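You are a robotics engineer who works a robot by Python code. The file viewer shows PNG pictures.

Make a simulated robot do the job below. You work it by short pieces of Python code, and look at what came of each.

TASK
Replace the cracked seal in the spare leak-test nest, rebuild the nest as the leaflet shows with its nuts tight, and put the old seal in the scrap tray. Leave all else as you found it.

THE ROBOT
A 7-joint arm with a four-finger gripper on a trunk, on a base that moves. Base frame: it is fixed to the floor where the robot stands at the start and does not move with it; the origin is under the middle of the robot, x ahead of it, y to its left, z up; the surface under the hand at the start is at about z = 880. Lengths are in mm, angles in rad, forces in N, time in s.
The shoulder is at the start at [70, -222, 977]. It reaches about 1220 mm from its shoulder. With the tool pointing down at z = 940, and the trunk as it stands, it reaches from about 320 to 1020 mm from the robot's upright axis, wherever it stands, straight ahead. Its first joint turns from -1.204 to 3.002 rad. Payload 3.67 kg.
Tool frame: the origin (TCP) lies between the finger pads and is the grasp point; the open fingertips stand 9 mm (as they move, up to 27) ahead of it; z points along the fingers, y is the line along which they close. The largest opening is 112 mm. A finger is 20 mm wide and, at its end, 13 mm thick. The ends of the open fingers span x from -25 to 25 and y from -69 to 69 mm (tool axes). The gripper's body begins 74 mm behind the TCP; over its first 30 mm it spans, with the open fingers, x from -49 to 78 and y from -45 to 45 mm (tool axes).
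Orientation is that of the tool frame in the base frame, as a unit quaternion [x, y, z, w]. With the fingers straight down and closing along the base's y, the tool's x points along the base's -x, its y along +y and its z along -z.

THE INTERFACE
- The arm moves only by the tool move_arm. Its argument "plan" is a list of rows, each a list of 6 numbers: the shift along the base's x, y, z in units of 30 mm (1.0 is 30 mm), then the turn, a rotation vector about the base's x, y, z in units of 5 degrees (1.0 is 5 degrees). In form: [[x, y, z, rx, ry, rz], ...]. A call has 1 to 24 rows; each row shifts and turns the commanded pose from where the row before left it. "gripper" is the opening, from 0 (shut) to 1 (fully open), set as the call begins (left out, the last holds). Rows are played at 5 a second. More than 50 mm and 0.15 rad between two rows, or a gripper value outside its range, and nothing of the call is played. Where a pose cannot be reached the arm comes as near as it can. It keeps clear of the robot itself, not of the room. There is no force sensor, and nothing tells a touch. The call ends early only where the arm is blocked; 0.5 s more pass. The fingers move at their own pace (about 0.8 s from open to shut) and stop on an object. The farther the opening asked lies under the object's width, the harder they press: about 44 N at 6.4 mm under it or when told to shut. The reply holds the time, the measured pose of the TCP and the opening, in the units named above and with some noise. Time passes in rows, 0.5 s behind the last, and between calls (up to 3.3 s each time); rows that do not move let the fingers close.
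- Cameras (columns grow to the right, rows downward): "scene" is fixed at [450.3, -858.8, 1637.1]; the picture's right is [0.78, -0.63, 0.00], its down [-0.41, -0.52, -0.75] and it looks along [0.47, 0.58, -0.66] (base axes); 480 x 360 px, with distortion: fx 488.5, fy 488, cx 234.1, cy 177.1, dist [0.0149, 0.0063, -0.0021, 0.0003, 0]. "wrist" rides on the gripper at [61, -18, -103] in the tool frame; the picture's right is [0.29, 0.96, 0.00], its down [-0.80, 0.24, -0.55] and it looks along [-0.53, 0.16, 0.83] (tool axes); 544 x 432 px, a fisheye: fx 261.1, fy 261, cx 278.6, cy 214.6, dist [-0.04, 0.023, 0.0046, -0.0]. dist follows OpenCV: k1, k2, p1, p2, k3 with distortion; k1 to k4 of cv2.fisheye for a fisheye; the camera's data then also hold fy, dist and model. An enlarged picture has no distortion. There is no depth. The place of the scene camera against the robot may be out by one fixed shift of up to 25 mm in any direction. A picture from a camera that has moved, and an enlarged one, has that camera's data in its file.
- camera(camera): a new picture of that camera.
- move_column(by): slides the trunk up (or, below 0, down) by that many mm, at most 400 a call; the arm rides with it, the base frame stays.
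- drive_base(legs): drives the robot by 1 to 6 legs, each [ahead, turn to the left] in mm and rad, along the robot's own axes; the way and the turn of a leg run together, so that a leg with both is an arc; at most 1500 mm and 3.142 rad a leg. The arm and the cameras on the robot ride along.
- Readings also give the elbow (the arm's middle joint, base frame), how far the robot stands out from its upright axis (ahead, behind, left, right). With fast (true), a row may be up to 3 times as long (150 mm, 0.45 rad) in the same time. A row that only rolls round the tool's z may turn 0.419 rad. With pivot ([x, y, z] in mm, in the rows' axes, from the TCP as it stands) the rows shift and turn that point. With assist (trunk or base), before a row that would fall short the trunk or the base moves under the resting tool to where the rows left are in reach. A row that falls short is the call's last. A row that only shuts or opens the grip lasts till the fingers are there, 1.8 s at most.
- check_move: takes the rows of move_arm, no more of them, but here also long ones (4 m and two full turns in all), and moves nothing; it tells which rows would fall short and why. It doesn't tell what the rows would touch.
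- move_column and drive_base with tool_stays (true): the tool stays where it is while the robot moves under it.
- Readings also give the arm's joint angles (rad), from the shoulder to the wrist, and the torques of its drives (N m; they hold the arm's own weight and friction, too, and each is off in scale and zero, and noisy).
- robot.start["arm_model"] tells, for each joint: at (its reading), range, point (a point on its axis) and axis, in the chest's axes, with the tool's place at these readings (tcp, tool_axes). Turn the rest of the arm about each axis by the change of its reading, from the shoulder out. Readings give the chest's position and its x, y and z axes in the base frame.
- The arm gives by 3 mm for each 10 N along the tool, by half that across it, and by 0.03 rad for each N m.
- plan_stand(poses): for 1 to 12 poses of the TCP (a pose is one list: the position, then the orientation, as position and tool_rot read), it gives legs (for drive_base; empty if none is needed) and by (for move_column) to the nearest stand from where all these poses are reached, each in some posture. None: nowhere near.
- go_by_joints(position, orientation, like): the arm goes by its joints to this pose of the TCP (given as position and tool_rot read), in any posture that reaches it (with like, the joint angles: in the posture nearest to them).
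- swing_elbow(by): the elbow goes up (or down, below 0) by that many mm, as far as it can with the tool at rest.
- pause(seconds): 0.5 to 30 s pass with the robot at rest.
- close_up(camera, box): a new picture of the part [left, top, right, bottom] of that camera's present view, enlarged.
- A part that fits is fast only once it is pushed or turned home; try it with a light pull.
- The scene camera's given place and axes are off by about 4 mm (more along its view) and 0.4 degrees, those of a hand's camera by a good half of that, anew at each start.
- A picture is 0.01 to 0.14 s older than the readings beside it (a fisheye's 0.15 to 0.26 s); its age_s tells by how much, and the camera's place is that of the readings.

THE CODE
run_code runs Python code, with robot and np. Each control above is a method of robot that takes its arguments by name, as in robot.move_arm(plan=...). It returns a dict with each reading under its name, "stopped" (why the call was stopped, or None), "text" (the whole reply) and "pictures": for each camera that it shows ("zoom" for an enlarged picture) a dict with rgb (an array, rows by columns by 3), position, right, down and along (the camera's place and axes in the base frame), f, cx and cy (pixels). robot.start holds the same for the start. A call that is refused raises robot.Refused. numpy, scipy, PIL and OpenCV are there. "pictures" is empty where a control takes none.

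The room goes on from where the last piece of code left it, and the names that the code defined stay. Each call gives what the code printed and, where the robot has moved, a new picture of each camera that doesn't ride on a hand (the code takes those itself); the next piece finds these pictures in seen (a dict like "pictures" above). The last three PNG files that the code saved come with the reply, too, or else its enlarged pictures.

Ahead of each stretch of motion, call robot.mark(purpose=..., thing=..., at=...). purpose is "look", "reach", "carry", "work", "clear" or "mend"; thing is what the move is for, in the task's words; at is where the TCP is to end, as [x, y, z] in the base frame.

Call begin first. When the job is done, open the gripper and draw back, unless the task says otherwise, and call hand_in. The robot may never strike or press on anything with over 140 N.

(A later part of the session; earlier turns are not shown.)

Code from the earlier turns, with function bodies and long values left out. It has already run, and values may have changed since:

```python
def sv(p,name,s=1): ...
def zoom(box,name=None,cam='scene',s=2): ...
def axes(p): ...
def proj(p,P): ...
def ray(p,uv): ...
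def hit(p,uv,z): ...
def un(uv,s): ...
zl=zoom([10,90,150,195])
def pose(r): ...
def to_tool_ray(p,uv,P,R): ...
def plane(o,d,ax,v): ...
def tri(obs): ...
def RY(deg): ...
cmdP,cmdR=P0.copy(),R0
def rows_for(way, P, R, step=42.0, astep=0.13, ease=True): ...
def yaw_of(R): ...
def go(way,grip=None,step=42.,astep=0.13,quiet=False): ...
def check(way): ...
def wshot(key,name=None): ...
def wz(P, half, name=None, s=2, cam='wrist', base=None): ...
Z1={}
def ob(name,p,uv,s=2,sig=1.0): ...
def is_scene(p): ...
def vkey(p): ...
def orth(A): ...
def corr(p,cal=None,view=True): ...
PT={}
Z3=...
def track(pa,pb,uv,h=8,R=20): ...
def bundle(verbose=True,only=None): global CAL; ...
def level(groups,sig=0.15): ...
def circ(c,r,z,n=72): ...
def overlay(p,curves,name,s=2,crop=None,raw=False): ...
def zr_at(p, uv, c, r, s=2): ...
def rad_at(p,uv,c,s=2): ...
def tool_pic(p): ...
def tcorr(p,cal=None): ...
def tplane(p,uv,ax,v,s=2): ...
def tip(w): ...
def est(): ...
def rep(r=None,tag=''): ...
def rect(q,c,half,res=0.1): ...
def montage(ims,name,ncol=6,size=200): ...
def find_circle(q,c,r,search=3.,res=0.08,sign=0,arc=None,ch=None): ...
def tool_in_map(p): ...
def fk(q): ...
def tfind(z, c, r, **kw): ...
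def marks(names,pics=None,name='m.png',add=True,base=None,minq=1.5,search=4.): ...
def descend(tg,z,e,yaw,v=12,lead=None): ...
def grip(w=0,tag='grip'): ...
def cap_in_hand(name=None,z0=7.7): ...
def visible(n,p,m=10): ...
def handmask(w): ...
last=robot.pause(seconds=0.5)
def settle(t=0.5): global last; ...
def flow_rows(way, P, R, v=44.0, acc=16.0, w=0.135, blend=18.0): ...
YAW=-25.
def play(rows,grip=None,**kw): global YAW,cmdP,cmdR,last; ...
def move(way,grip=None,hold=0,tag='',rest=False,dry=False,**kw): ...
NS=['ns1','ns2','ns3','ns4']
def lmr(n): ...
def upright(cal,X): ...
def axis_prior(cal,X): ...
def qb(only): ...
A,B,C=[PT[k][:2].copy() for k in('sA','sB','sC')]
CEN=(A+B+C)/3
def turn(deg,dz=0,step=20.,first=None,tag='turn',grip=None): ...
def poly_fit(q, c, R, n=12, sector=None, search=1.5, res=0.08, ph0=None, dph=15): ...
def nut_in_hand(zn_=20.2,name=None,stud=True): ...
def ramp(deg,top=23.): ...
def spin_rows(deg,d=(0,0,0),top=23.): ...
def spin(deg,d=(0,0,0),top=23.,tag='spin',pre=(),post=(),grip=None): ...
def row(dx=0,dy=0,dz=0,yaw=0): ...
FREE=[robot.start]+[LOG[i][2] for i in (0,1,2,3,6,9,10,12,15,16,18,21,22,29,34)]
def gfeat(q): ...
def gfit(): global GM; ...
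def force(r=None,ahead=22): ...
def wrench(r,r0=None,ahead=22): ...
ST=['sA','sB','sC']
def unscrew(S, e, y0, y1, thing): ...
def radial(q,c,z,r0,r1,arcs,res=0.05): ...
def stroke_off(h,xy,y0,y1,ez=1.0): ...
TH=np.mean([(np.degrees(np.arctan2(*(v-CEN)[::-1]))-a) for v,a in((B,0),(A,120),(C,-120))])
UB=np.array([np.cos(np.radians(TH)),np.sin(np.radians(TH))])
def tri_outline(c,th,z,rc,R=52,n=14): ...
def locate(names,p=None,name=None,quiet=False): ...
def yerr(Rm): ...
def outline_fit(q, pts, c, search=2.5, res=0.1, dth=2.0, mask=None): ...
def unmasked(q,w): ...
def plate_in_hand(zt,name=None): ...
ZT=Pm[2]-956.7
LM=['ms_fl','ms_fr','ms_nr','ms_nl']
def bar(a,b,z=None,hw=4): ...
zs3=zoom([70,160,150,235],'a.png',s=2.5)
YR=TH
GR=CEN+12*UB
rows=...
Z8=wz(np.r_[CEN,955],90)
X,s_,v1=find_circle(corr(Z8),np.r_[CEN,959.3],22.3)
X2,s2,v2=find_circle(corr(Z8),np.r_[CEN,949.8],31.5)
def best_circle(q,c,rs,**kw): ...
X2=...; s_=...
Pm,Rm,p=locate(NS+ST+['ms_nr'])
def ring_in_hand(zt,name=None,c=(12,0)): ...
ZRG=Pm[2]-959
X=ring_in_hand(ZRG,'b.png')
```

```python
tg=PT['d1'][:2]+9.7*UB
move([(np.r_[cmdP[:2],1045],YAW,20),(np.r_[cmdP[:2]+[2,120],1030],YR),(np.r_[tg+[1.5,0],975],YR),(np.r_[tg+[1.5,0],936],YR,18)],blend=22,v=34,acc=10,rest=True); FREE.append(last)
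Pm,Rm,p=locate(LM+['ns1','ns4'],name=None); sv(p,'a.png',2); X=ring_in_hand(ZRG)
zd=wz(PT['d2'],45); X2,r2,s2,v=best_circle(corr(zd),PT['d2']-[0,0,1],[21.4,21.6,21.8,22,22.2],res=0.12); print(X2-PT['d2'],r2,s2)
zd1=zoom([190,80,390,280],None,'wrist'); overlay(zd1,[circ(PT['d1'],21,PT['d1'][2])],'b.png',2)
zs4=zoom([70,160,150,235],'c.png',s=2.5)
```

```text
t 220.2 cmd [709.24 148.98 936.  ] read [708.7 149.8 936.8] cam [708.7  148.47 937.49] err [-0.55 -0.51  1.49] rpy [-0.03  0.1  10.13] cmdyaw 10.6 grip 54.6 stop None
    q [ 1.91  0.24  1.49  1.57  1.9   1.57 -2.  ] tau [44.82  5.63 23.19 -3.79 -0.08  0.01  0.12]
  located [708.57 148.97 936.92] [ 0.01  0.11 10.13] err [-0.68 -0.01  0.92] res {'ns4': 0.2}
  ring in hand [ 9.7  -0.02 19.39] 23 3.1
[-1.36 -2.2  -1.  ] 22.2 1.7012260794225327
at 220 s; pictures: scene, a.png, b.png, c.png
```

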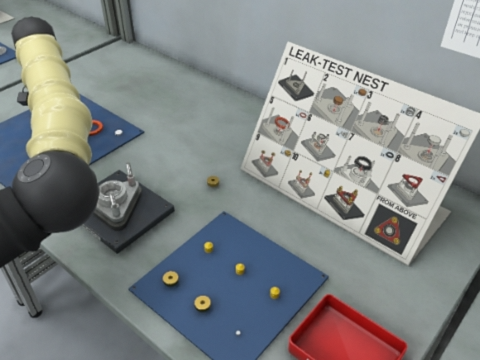

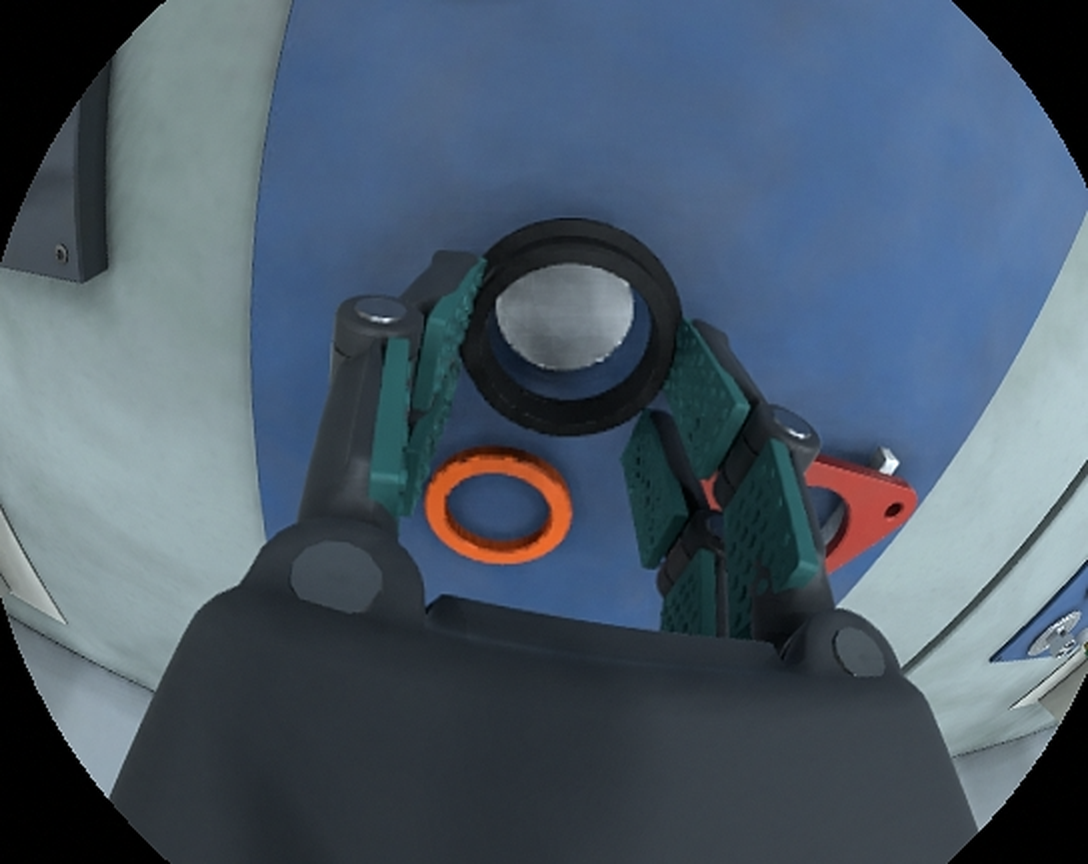

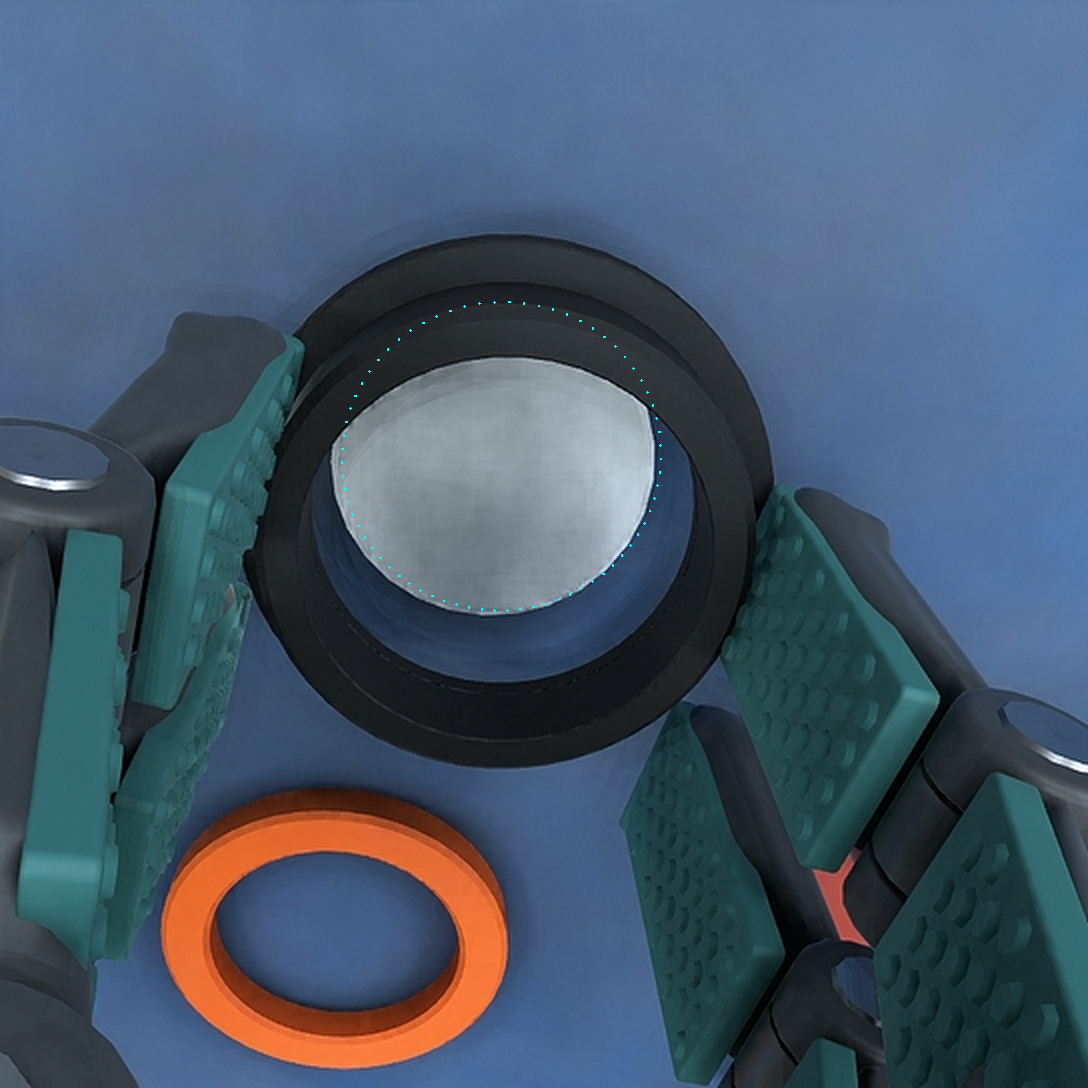

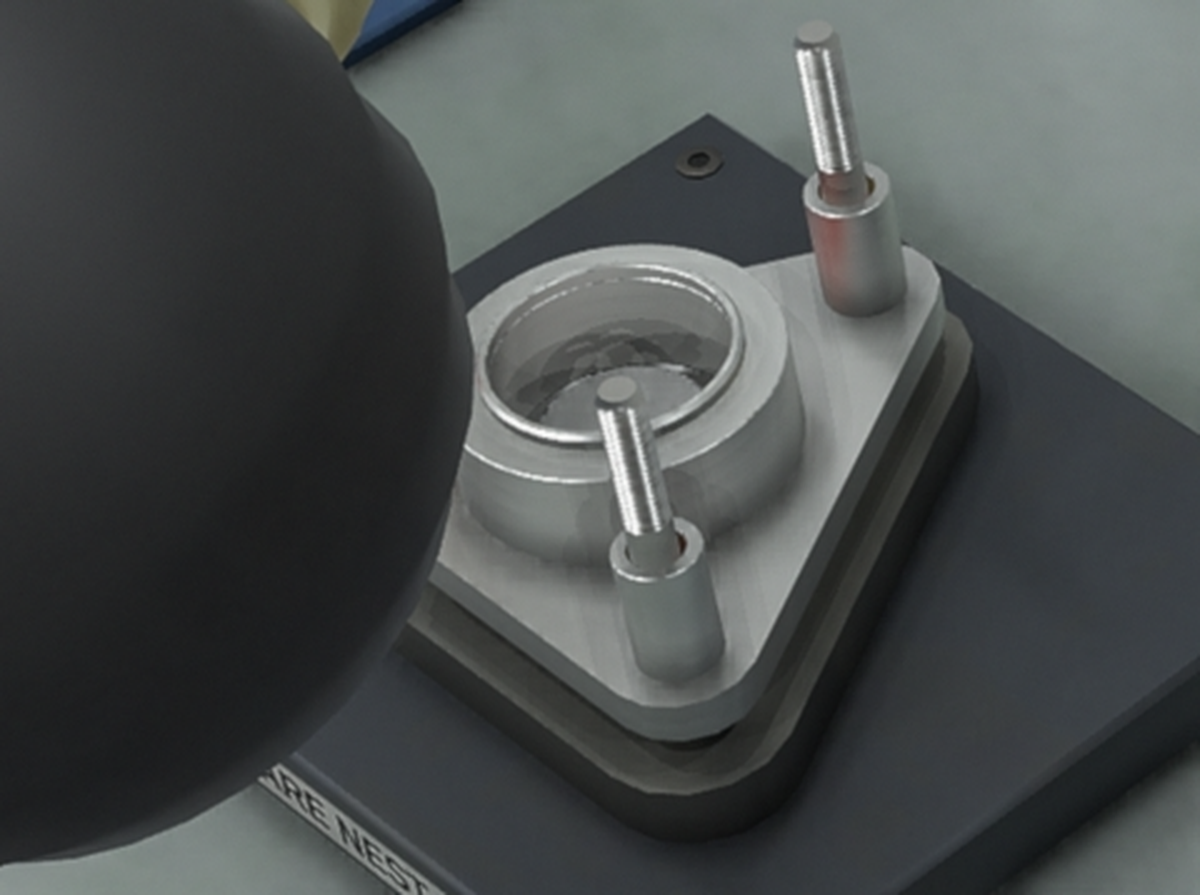

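```python
Xd,rd,sd,v=best_circle(corr(zd1),PT['d1']-[0,0,0.8],[21.2,21.4,21.6,21.8,22,22.2],res=0.12,arc=[(-85,95)],sign=-1); print(Xd-PT['d1'],rd,sd)
SE0=hit(corr(zd1),un((336,935),2),892)
for pp in (zd1,Z1['seal'],Z3['left'],zl):
    for zz in (891.3,892.3):
        X_,r_,s_,v=best_circle(corr(pp),np.r_[SE0[:2],zz],[20.5,21,21.5,22],res=0.15,search=4); print(zz,X_,r_,round(s_,1),end=' | ')
    print()
off=Rm.apply(np.r_[X[:2],30])[:2]; tg=Xd[:2]-off; print(tg-Pm[:2])
descend(tg,917.5,Pm-cmdP,YAW,v=6); print(force()); settle(); print(force())
zd1=zoom([190,80,390,280],'b.png','wrist'); ring_in_hand(ZRG)
```

```text
[ 1.12 -0.8  -0.8 ] 21.4 7.378301183677409
891.3 [784.25 160.58 891.3 ] 21 3.1 | 892.3 [783.35 160.28 892.3 ] 21 2.9 | 
891.3 [784.55 161.63 891.3 ] 21 3.0 | 892.3 [783.65 161.48 892.3 ] 21 3.0 | 
891.3 [784.55 162.53 891.3 ] 21 2.0 | 892.3 [783.8  161.63 892.3 ] 21 2.0 | 
891.3 [783.95 162.98 891.3 ] 21 2.2 | 892.3 [783.35 161.48 892.3 ] 21 2.3 | 
[ 0.37 -0.85]
 t 221.2 cmd [709.61 148.13 916.58] read [709.5 148.2 917.8] cam [707.62 147.39 919.53] err [-1.99 -0.75  2.95] rpy [-0.09  0.04 10.13] cmdyaw 10.6 grip 54.6 stop None
    q [ 1.89  0.24  1.48  1.58  1.89  1.55 -1.99] tau [43.27  4.65 22.75 -4.21 -0.15 -0.4   0.08]
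[-0.9  -1.28  2.05  0.06]
[-0.21 -0.87  2.31  0.01]
  ring in hand [ 9.7   0.1  19.39] 23 2.1
at 222 s; pictures: scene, b.png
```

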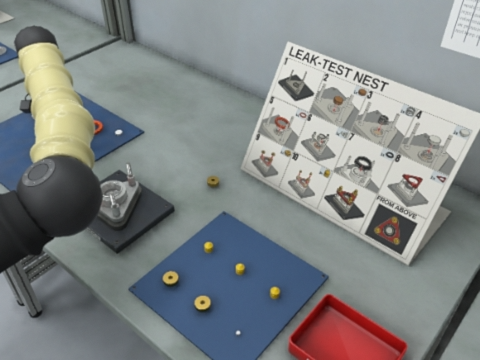

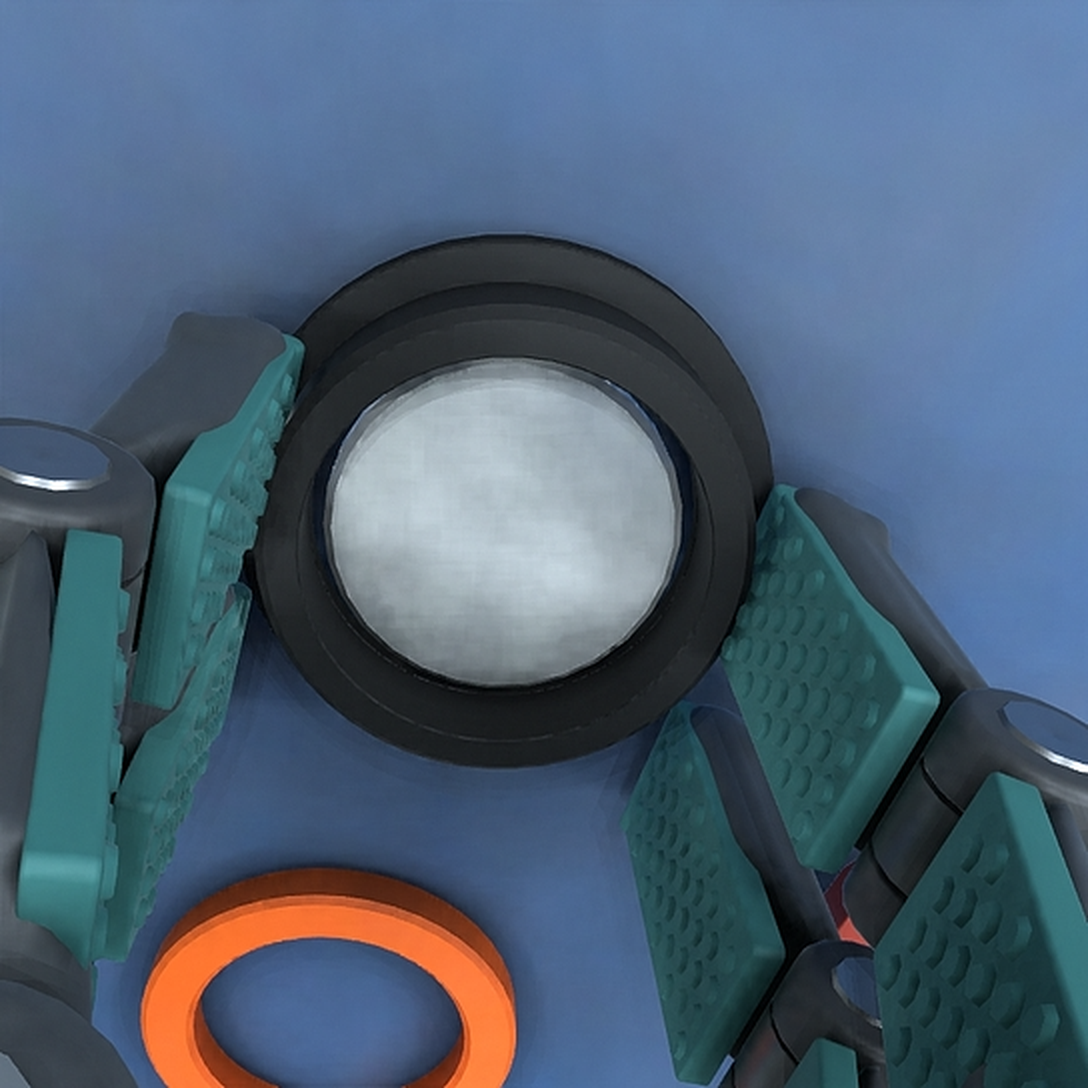

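```python
robot.mark(purpose='clear',thing='black ring',at=[*cmdP[:2],960])
play([row()],grip=72); RING=(cmdP.copy(),YAW,Xd.copy())
robot.mark(purpose='reach',thing='nest body',at=[*GR,955])
move([(np.r_[cmdP[:2],975],YAW,30),(np.r_[cmdP[:2]+[-2,-130],1040],YR),(np.r_[GR,1042],YR),(np.r_[GR,1018],YR+.5,20)],blend=25,rest=True); FREE.append(last)
Pm,Rm,p=locate(NS+ST+['ms_nr','rs_nl']); sv(p,'a.png',2)
Z9=zoom([190,40,400,250],None,'wrist')
def body_curves(c,th,zb):
    # zb: the top of the body's plate
    cs=[c+52*np.array([np.cos(a),np.sin(a)]) for a in np.radians(th+np.array([0,120,240]))]
    return [tri_outline(c,th,zb,13),circ(c,29,zb+21),circ(c,21.8,zb+23)]+[circ(s,7.4,zb+22.6,24) for s in cs]+[circ(s,5.3,zb+23,24) for s in cs]
overlay(Z9,body_curves(CEN,TH,925.7),'b.png',2.5)
```

```text
t 225.7 cmd [ 703.28 -136.82 1018.  ] read [ 703.1 -137.2 1019.8] cam [ 701.83 -137.87 1019.04] err [-1.44 -1.06  1.04] rpy [ 0.05 -0.02 10.61] cmdyaw 11.1 grip 71.8 stop None
    q [ 1.99  0.72  1.54  1.77  1.93  1.74 -2.25] tau [39.34 -2.71 22.86 -4.52 -0.02 -0.02  0.03]
  located [ 701.59 -137.15 1019.13] [ 0.11  0.03 10.63] err [-1.68 -0.33  1.13] res {'ns1': 0.8, 'ns2': 1.7, 'sA': 0.9, 'sB': 0.7, 'sC': 1.6, 'ms_nr': 1.2}
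at 226 s; pictures: scene, a.png, b.png
```

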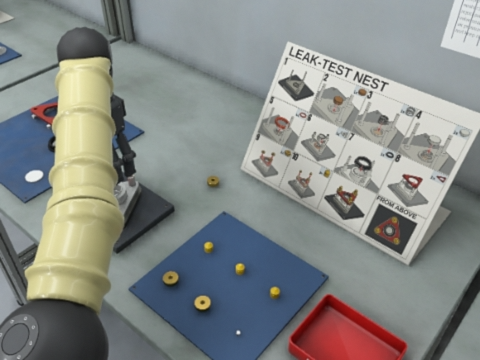

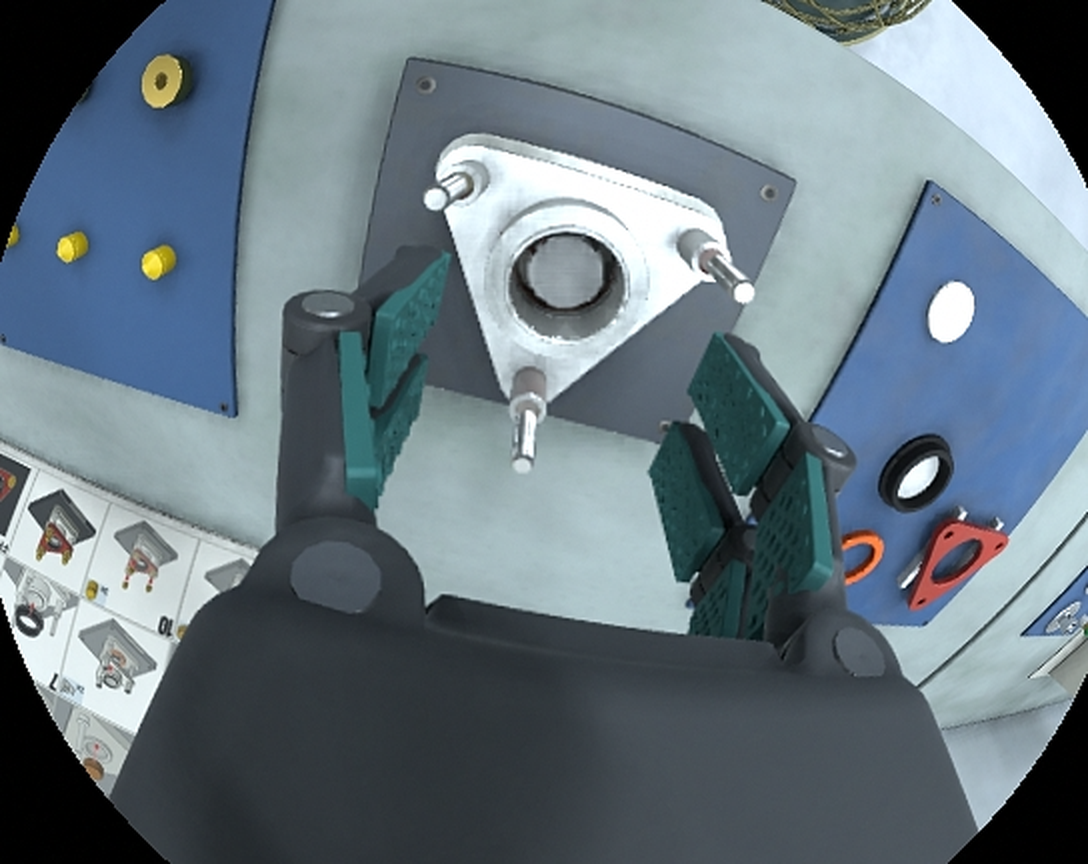

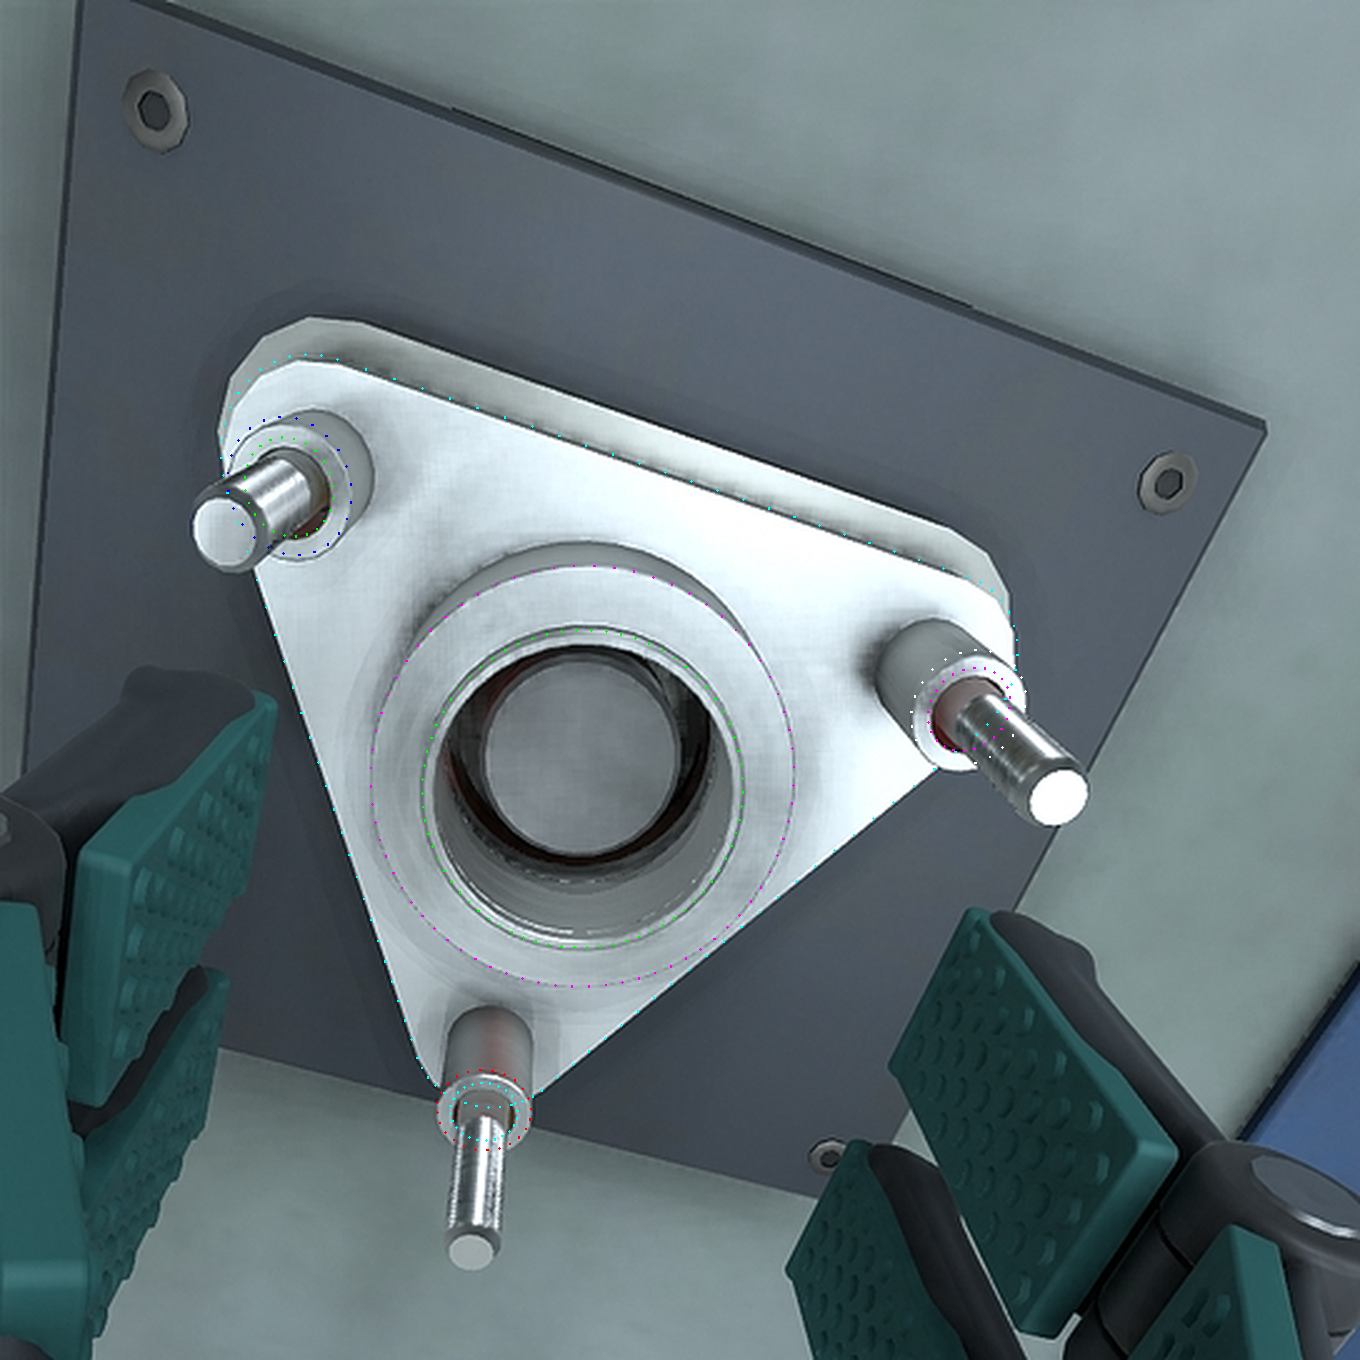

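```python
descend(GR,954.5,Pm-cmdP,YR-yerr(Rm),v=14); print(force())
grip(0); settle(); print(force())
Pm,Rm,p=locate(NS+ST+['ms_nr']); sv(p,'a.png',2)
def body_in_hand(zb,name=None,c=(12,0),search=2.5):
    # zb: the top of the body's plate along the tool's axis
    z=zoom([150,50,440,300],None,'wrist'); q=tcorr(z); c=np.array(c,float)
    cv=body_curves(c,180,0)
    for a in cv: a[:,2]=zb-a[:,2]
    x,s,P=outline_fit(q,cv,c,mask=unmasked(q,last['grip_width']),search=search)
    print('  body in hand: centre',c+x[:2],'turn',round(x[2],2),'score',round(s,1))
    if name: overlay(q,[P],name,2.5,raw=True)
    return c+x[:2],x[2]
ZB=Pm[2]-925.7; cB,tB=body_in_hand(ZB,'b.png'); print(ZB,Rm.inv().apply(np.r_[CEN,925.7]-Pm))
```

```text
t 227.2 cmd [ 704.96 -136.49  953.37] read [ 704.3 -135.8  953.3] cam [ 704.25 -136.57  952.76] err [-0.71 -0.08 -0.61] rpy [ 0.03  0.14 10.61] cmdyaw 11.1 grip 71.8 stop None
    q [ 1.93  0.74  1.49  1.83  1.87  1.66 -2.23] tau [39.09 -2.54 23.53 -4.52 -0.08 -0.13  0.01]
[-0.68 -0.15 -0.08 -0.  ]
grip width 58.2 wrench [-0.46 -2.09  1.35 -0.12]
[-1.28 -2.09  1.63  0.11]
  located [ 703.95 -136.35  953.44] [ 0.18  0.07 10.64] err [-1.01  0.14  0.07] res {'ns1': 0.3, 'ns2': 1.0, 'sA': 0.3, 'sC': 1.6, 'ms_nr': 0.8}
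  body in hand: centre [12.7  0.1] turn 0.1 score 6.2
27.735939580553577 [12.72 -0.42 27.75]
at 229 s; pictures: scene, a.png, b.png
```

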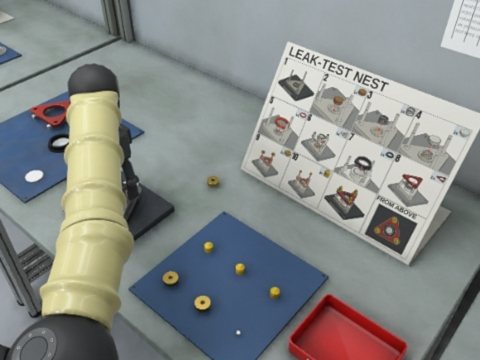

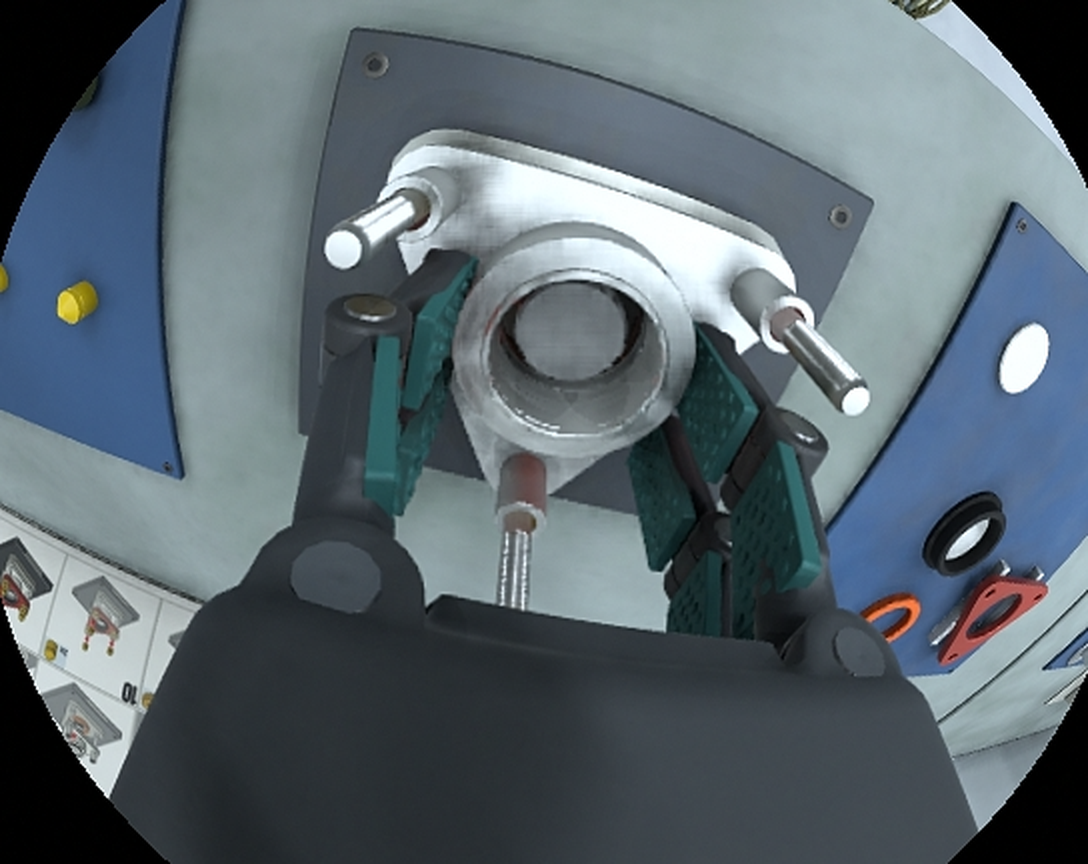

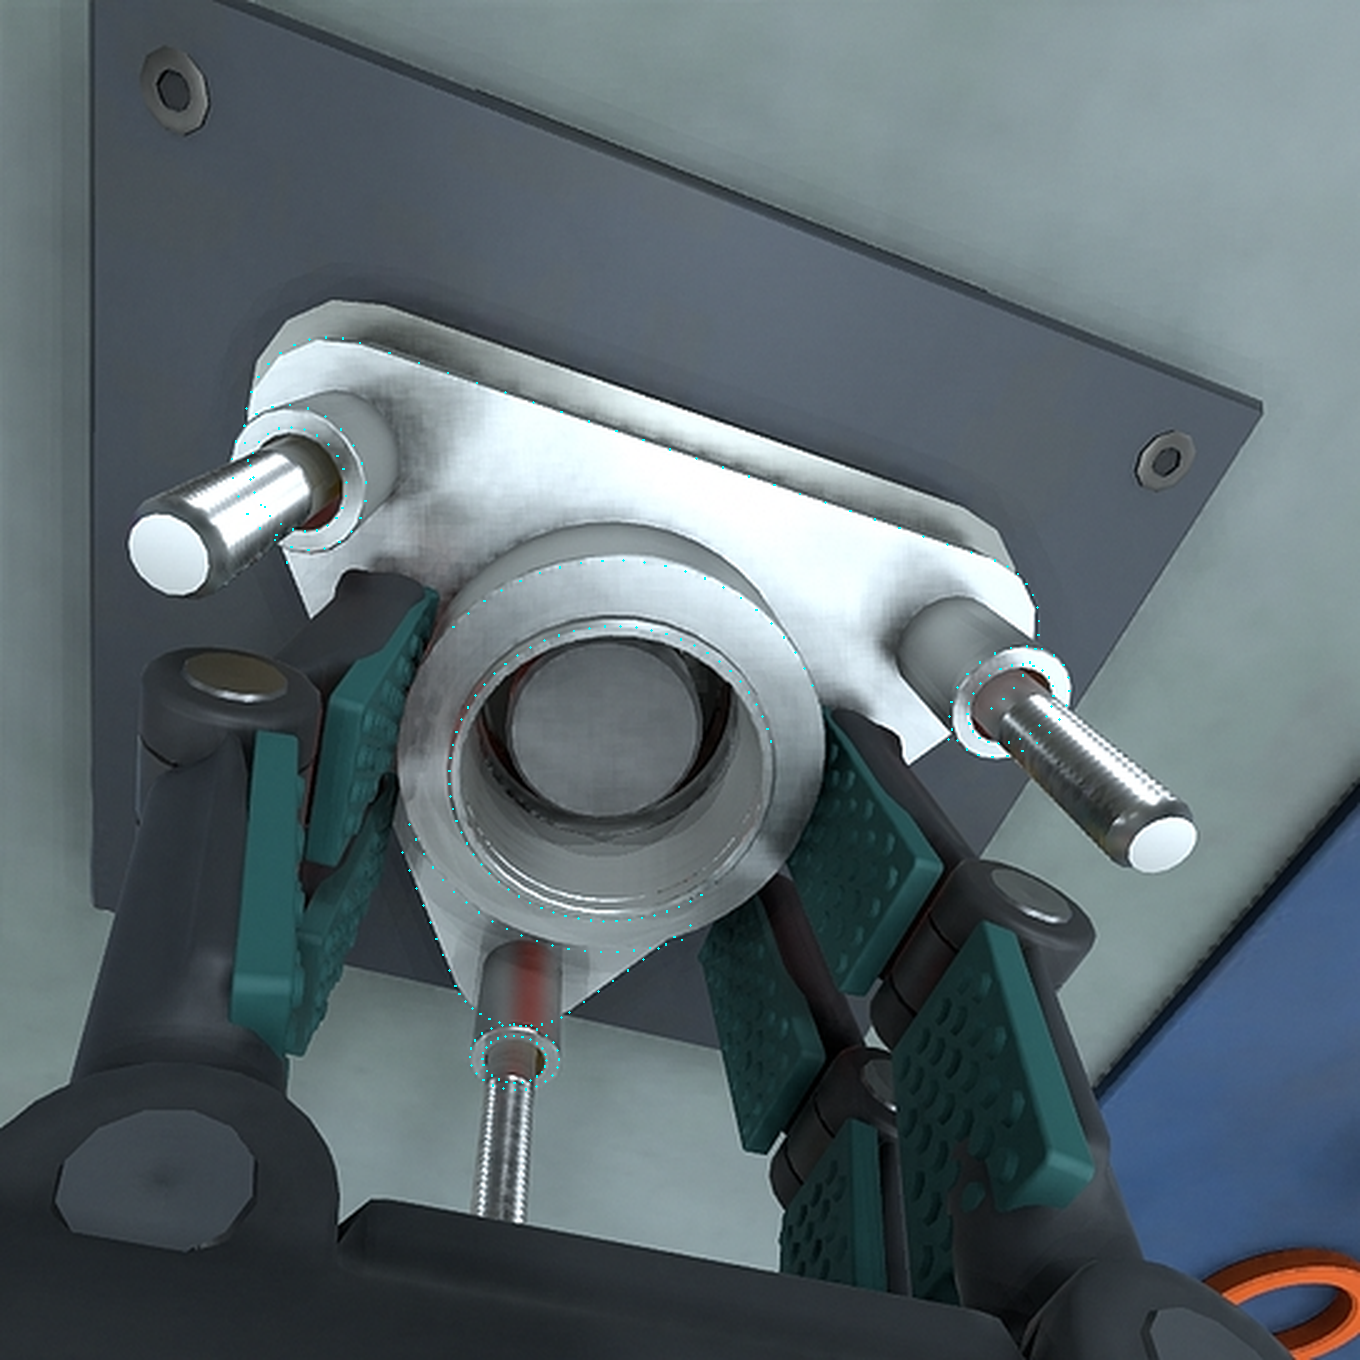

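```python
robot.mark(purpose='carry',thing='nest body',at=[*(PT['d2'][:2]+12.7*UB),922])
CB=cmdP.copy()
move([(cmdP+[-0.3,-0.4,4],YAW,3),(cmdP+[-0.3,-0.4,22],YAW,6)],blend=1); F=force(); print(F); body_in_hand(ZB)
assert np.linalg.norm(F[:3])<10
move([(cmdP+[0,0,64],YAW,11)]); F=force(); print(F); cB,tB=body_in_hand(ZB); wshot('h','a.png'); zoom([80,150,160,230],'b.png')
```

```text
t 230.0 cmd [ 704.66 -136.89  975.37] read [ 703.1 -138.   974.7] cam [ 703.54 -137.53  973.74] err [-1.12 -0.64 -1.63] rpy [ 0.27 -0.05 10.56] cmdyaw 11.1 grip 58.2 stop None
    q [ 1.96  0.73  1.5   1.81  1.9   1.68 -2.24] tau [39.55 -2.13 24.53 -3.9   0.27  0.14  0.04]
[ 1.38  0.22 -1.63  0.02]
  body in hand: centre [12.7  0.3] turn 0.3 score 6.2
 t 231.7 cmd [ 704.66 -136.89 1039.37] read [ 703.5 -137.7 1040.1] cam [ 703.08 -137.25 1041.33] err [-1.58 -0.36  1.96] rpy [ 0.24 -0.05 10.7 ] cmdyaw 11.1 grip 58.2 stop None
    q [ 2.02  0.71  1.54  1.74  1.96  1.76 -2.26] tau [38.99 -3.32 23.5  -4.9  -0.14 -0.01  0.08]
[-0.31  0.17 -0.74  0.05]
  body in hand: centre [12.6  0.3] turn -0.1 score 6.5
at 232 s; pictures: scene, a.png, b.png
```

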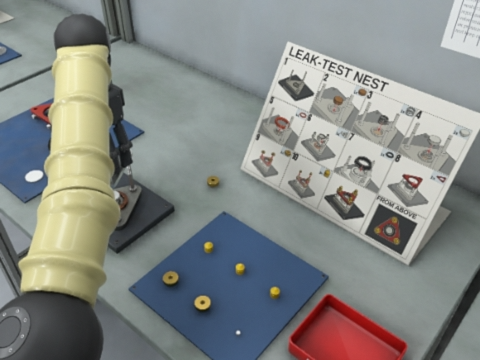

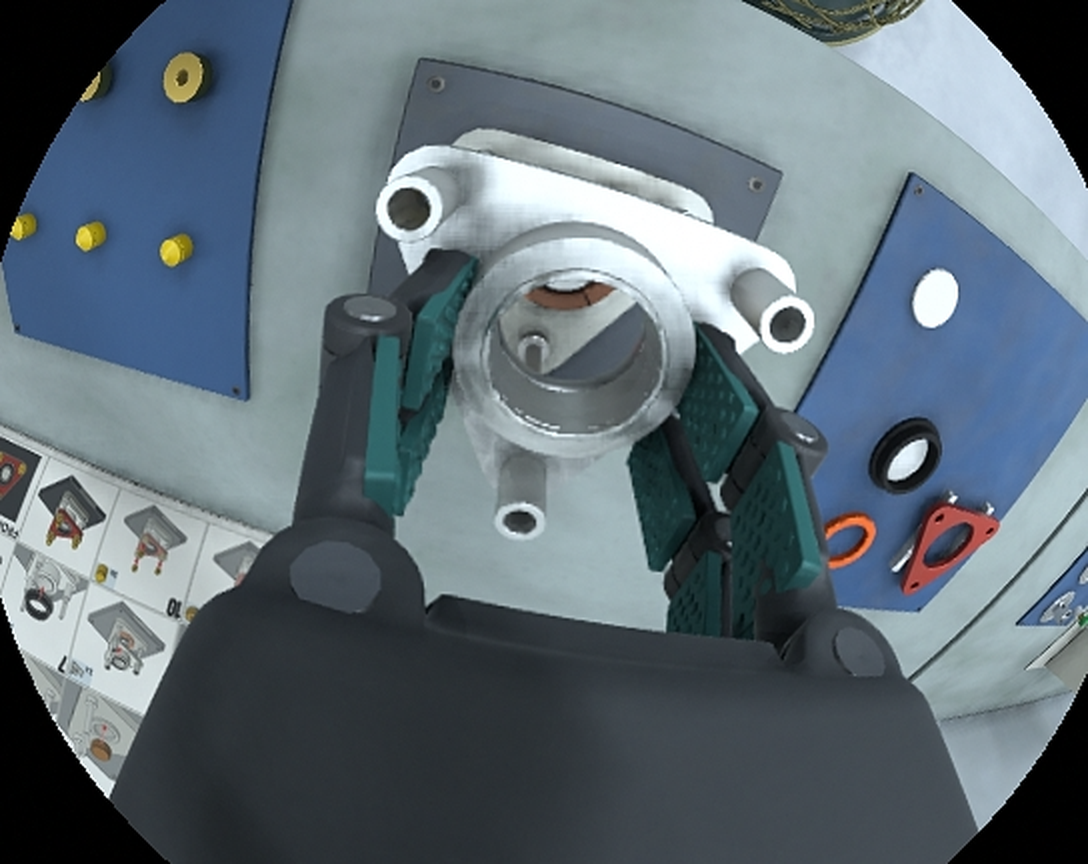

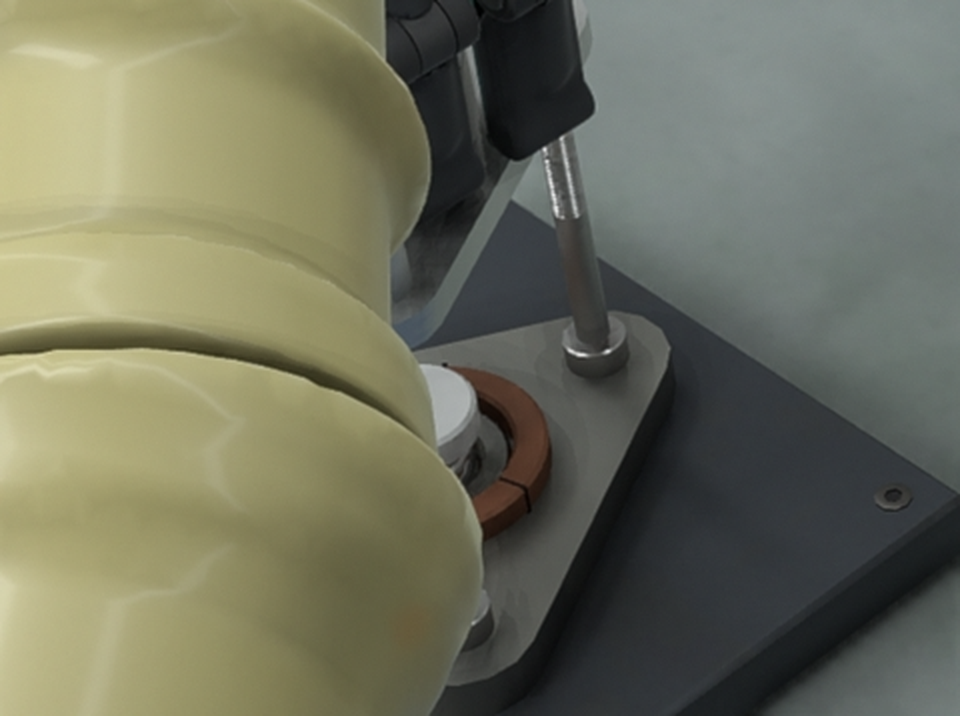

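```python
BP=np.array([596.,188.]); tg=BP+12.6*UB
robot.mark(purpose='carry',thing='nest body',at=[*tg,921])
move([(cmdP+[-4,30,8],YAW,30),(np.r_[tg+[20,-130],1025],YAW),(np.r_[tg,975],YAW),(np.r_[tg,934],YAW,18),(np.r_[tg,921.5],YAW,4)],blend=20,v=36,acc=10); F=force(); print(F)
if F[2]<1.5:
    move([(cmdP+[0,0,-2.5],YAW,2)]); F=force(); print(F)
settle(); print(force()); Pm,Rm,p=locate(LM+['ns1','ns4']); sv(p,'a.png',2); body_in_hand(ZB)
zs5=zoom([70,160,150,235],'c.png',s=2.5)
```

```text
t 236.0 cmd [608.38 190.32 921.5 ] read [609.1 190.9 923.1] cam [607.59 191.31 922.21] err [-0.79  0.99  0.71] rpy [-0.03 -0.01 10.53] cmdyaw 11.1 grip 58.2 stop None
    q [ 1.94  0.2   1.5   1.75  1.93  1.51 -1.8 ] tau [42.74  6.97 23.7  -5.25 -0.09 -0.02 -0.03]
[-0.28  0.2  -2.39 -0.05]
 t 236.6 cmd [608.38 190.32 919.  ] read [607.7 190.1 921.8] cam [606.67 191.46 920.58] err [-1.72  1.14  1.58] rpy [ 0.18 -0.11 10.59] cmdyaw 11.1 grip 58.2 stop None
    q [ 1.94  0.2   1.5   1.75  1.93  1.51 -1.8 ] tau [38.63  7.41 21.5  -4.01 -0.2  -0.28  0.07]
[-0.76 -0.6   3.8   0.05]
[-1.07 -0.49  3.37  0.05]
  located [606.95 190.77 920.06] [ 0.15 -0.13 10.58] err [-1.43  0.45  1.06] res {'ms_nl': 0.1}
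  body in hand: centre [12.5  0.2] turn -0.1 score 7.0
at 237 s; pictures: scene, a.png, c.png
```

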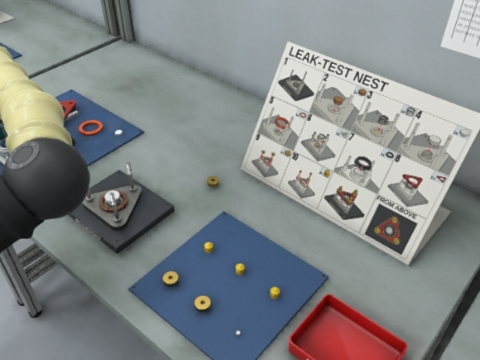

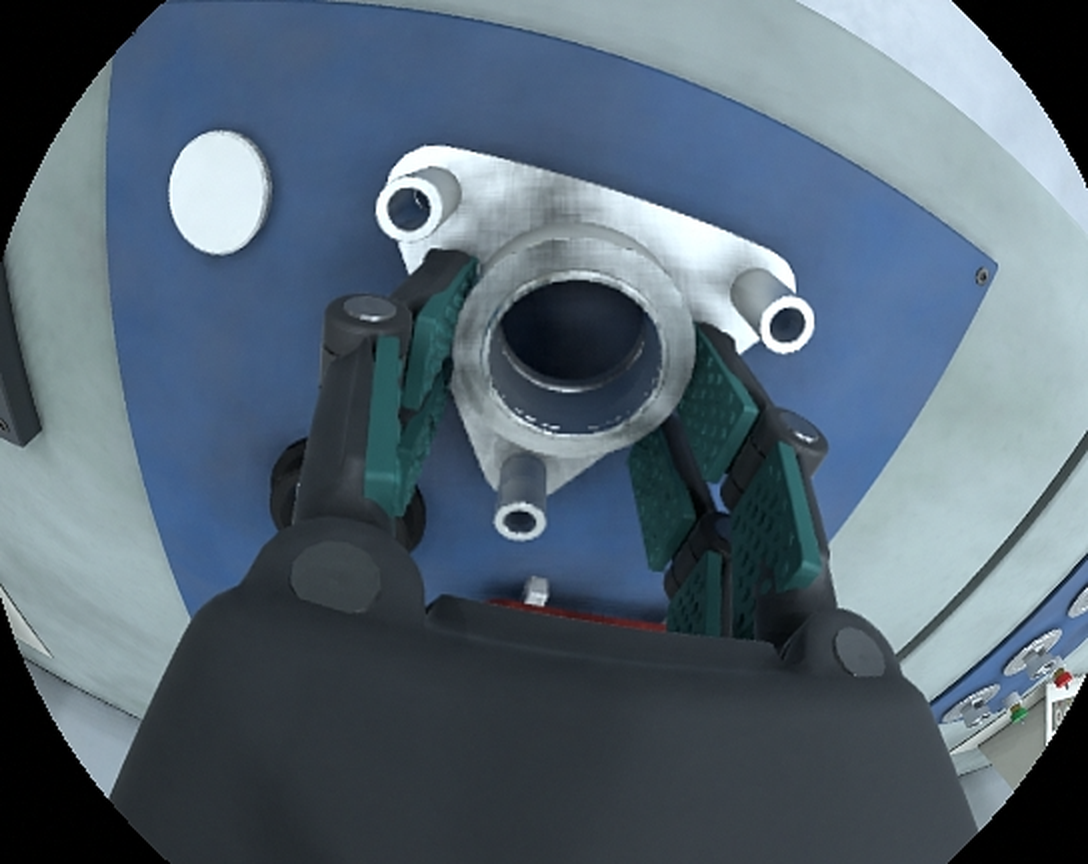

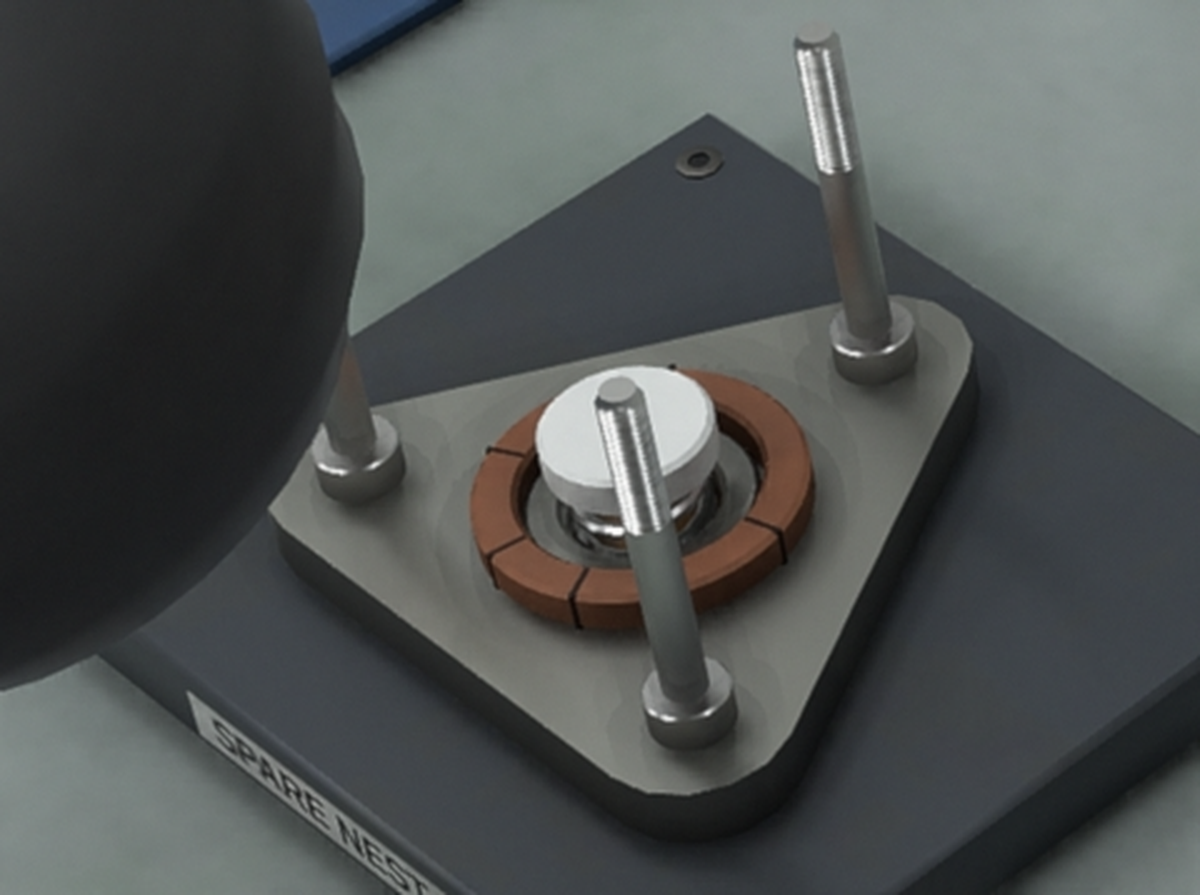

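```python
robot.mark(purpose='clear',thing='nest body',at=[*cmdP[:2],975])
play([row()],grip=72); BODY=(cmdP.copy(),YAW,Pm.copy())
robot.mark(purpose='reach',thing='old seal',at=[*GR,936])
move([(np.r_[cmdP[:2],985],YAW,25),(np.r_[cmdP[:2]+[35,-130],1040],YAW),(np.r_[GR+[1,0],1042],YAW),(np.r_[GR+[1,0],1016],YAW,20)],blend=25,rest=True); FREE.append(last)
Pm,Rm,p=locate(NS+ST+['ms_nr','rs_nl']); sv(p,'a.png',2)
Z10=wz(np.r_[CEN,916],55,'b.png')
for pp in (Z10,zs5):
    for zz in (915.5,916.5,917.5):
        X_,r_,s_,v=best_circle(corr(pp),np.r_[CEN,zz],[28,28.4,28.8,29.2],res=0.15,search=3); print(zz,X_[:2]-CEN,r_,round(s_,1),end=' | ')
    print()
    for zz in (928,930,932):
        X_,r_,s_,v=best_circle(corr(pp),np.r_[CEN,zz],[14,14.5,15,15.5],res=0.15,search=4); print(zz,X_[:2]-CEN,r_,round(s_,1),end=' | ')
    print()
overlay(zs5,[circ(CEN,29,916.5),circ(CEN,29,909.5),circ(CEN,21,916.5),tri_outline(CEN,TH,909.5,16),circ(C,7.5,917),circ(CEN,15,930)],'c.png',2.5)
```

```text
t 241.5 cmd [ 704.28 -136.82 1016.  ] read [ 703.5 -137.1 1016.5] cam [ 701.87 -136.75 1016.11] err [-2.41  0.06  0.11] rpy [ 0.19  0.05 10.61] cmdyaw 11.1 grip 72.5 stop None
    q [ 1.99  0.72  1.54  1.77  1.93  1.74 -2.25] tau [39.02 -2.32 23.13 -4.14 -0.07 -0.1   0.02]
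  located [ 702.41 -136.88 1016.22] [ 0.2   0.01 10.58] err [-1.87 -0.06  0.22] res {'ns1': 0.8, 'ns2': 1.3, 'sA': 1.1, 'sB': 0.2, 'sC': 1.2, 'ms_nr': 0.9}
915.5 [ 0.25 -0.05] 29.2 2.5 | 916.5 [0.2  0.05] 28.8 2.5 | 917.5 [ 0.05 -0.1 ] 28.8 2.5 | 
928 [0.4  0.25] 15 3.1 | 930 [-0.05 -0.05] 15 3.1 | 932 [-0.65 -0.5 ] 15 2.6 | 
915.5 [0.4 0.7] 29.2 2.0 | 916.5 [ 0.1  -0.35] 29.2 2.0 | 917.5 [-0.2 -1.4] 29.2 2.1 | 
928 [0.55 2.2 ] 15 3.1 | 930 [-0.2  0.1] 15 3.0 | 932 [-0.95 -2.  ] 15 3.1 |
at 241 s; pictures: scene, a.png, b.png, c.png
```

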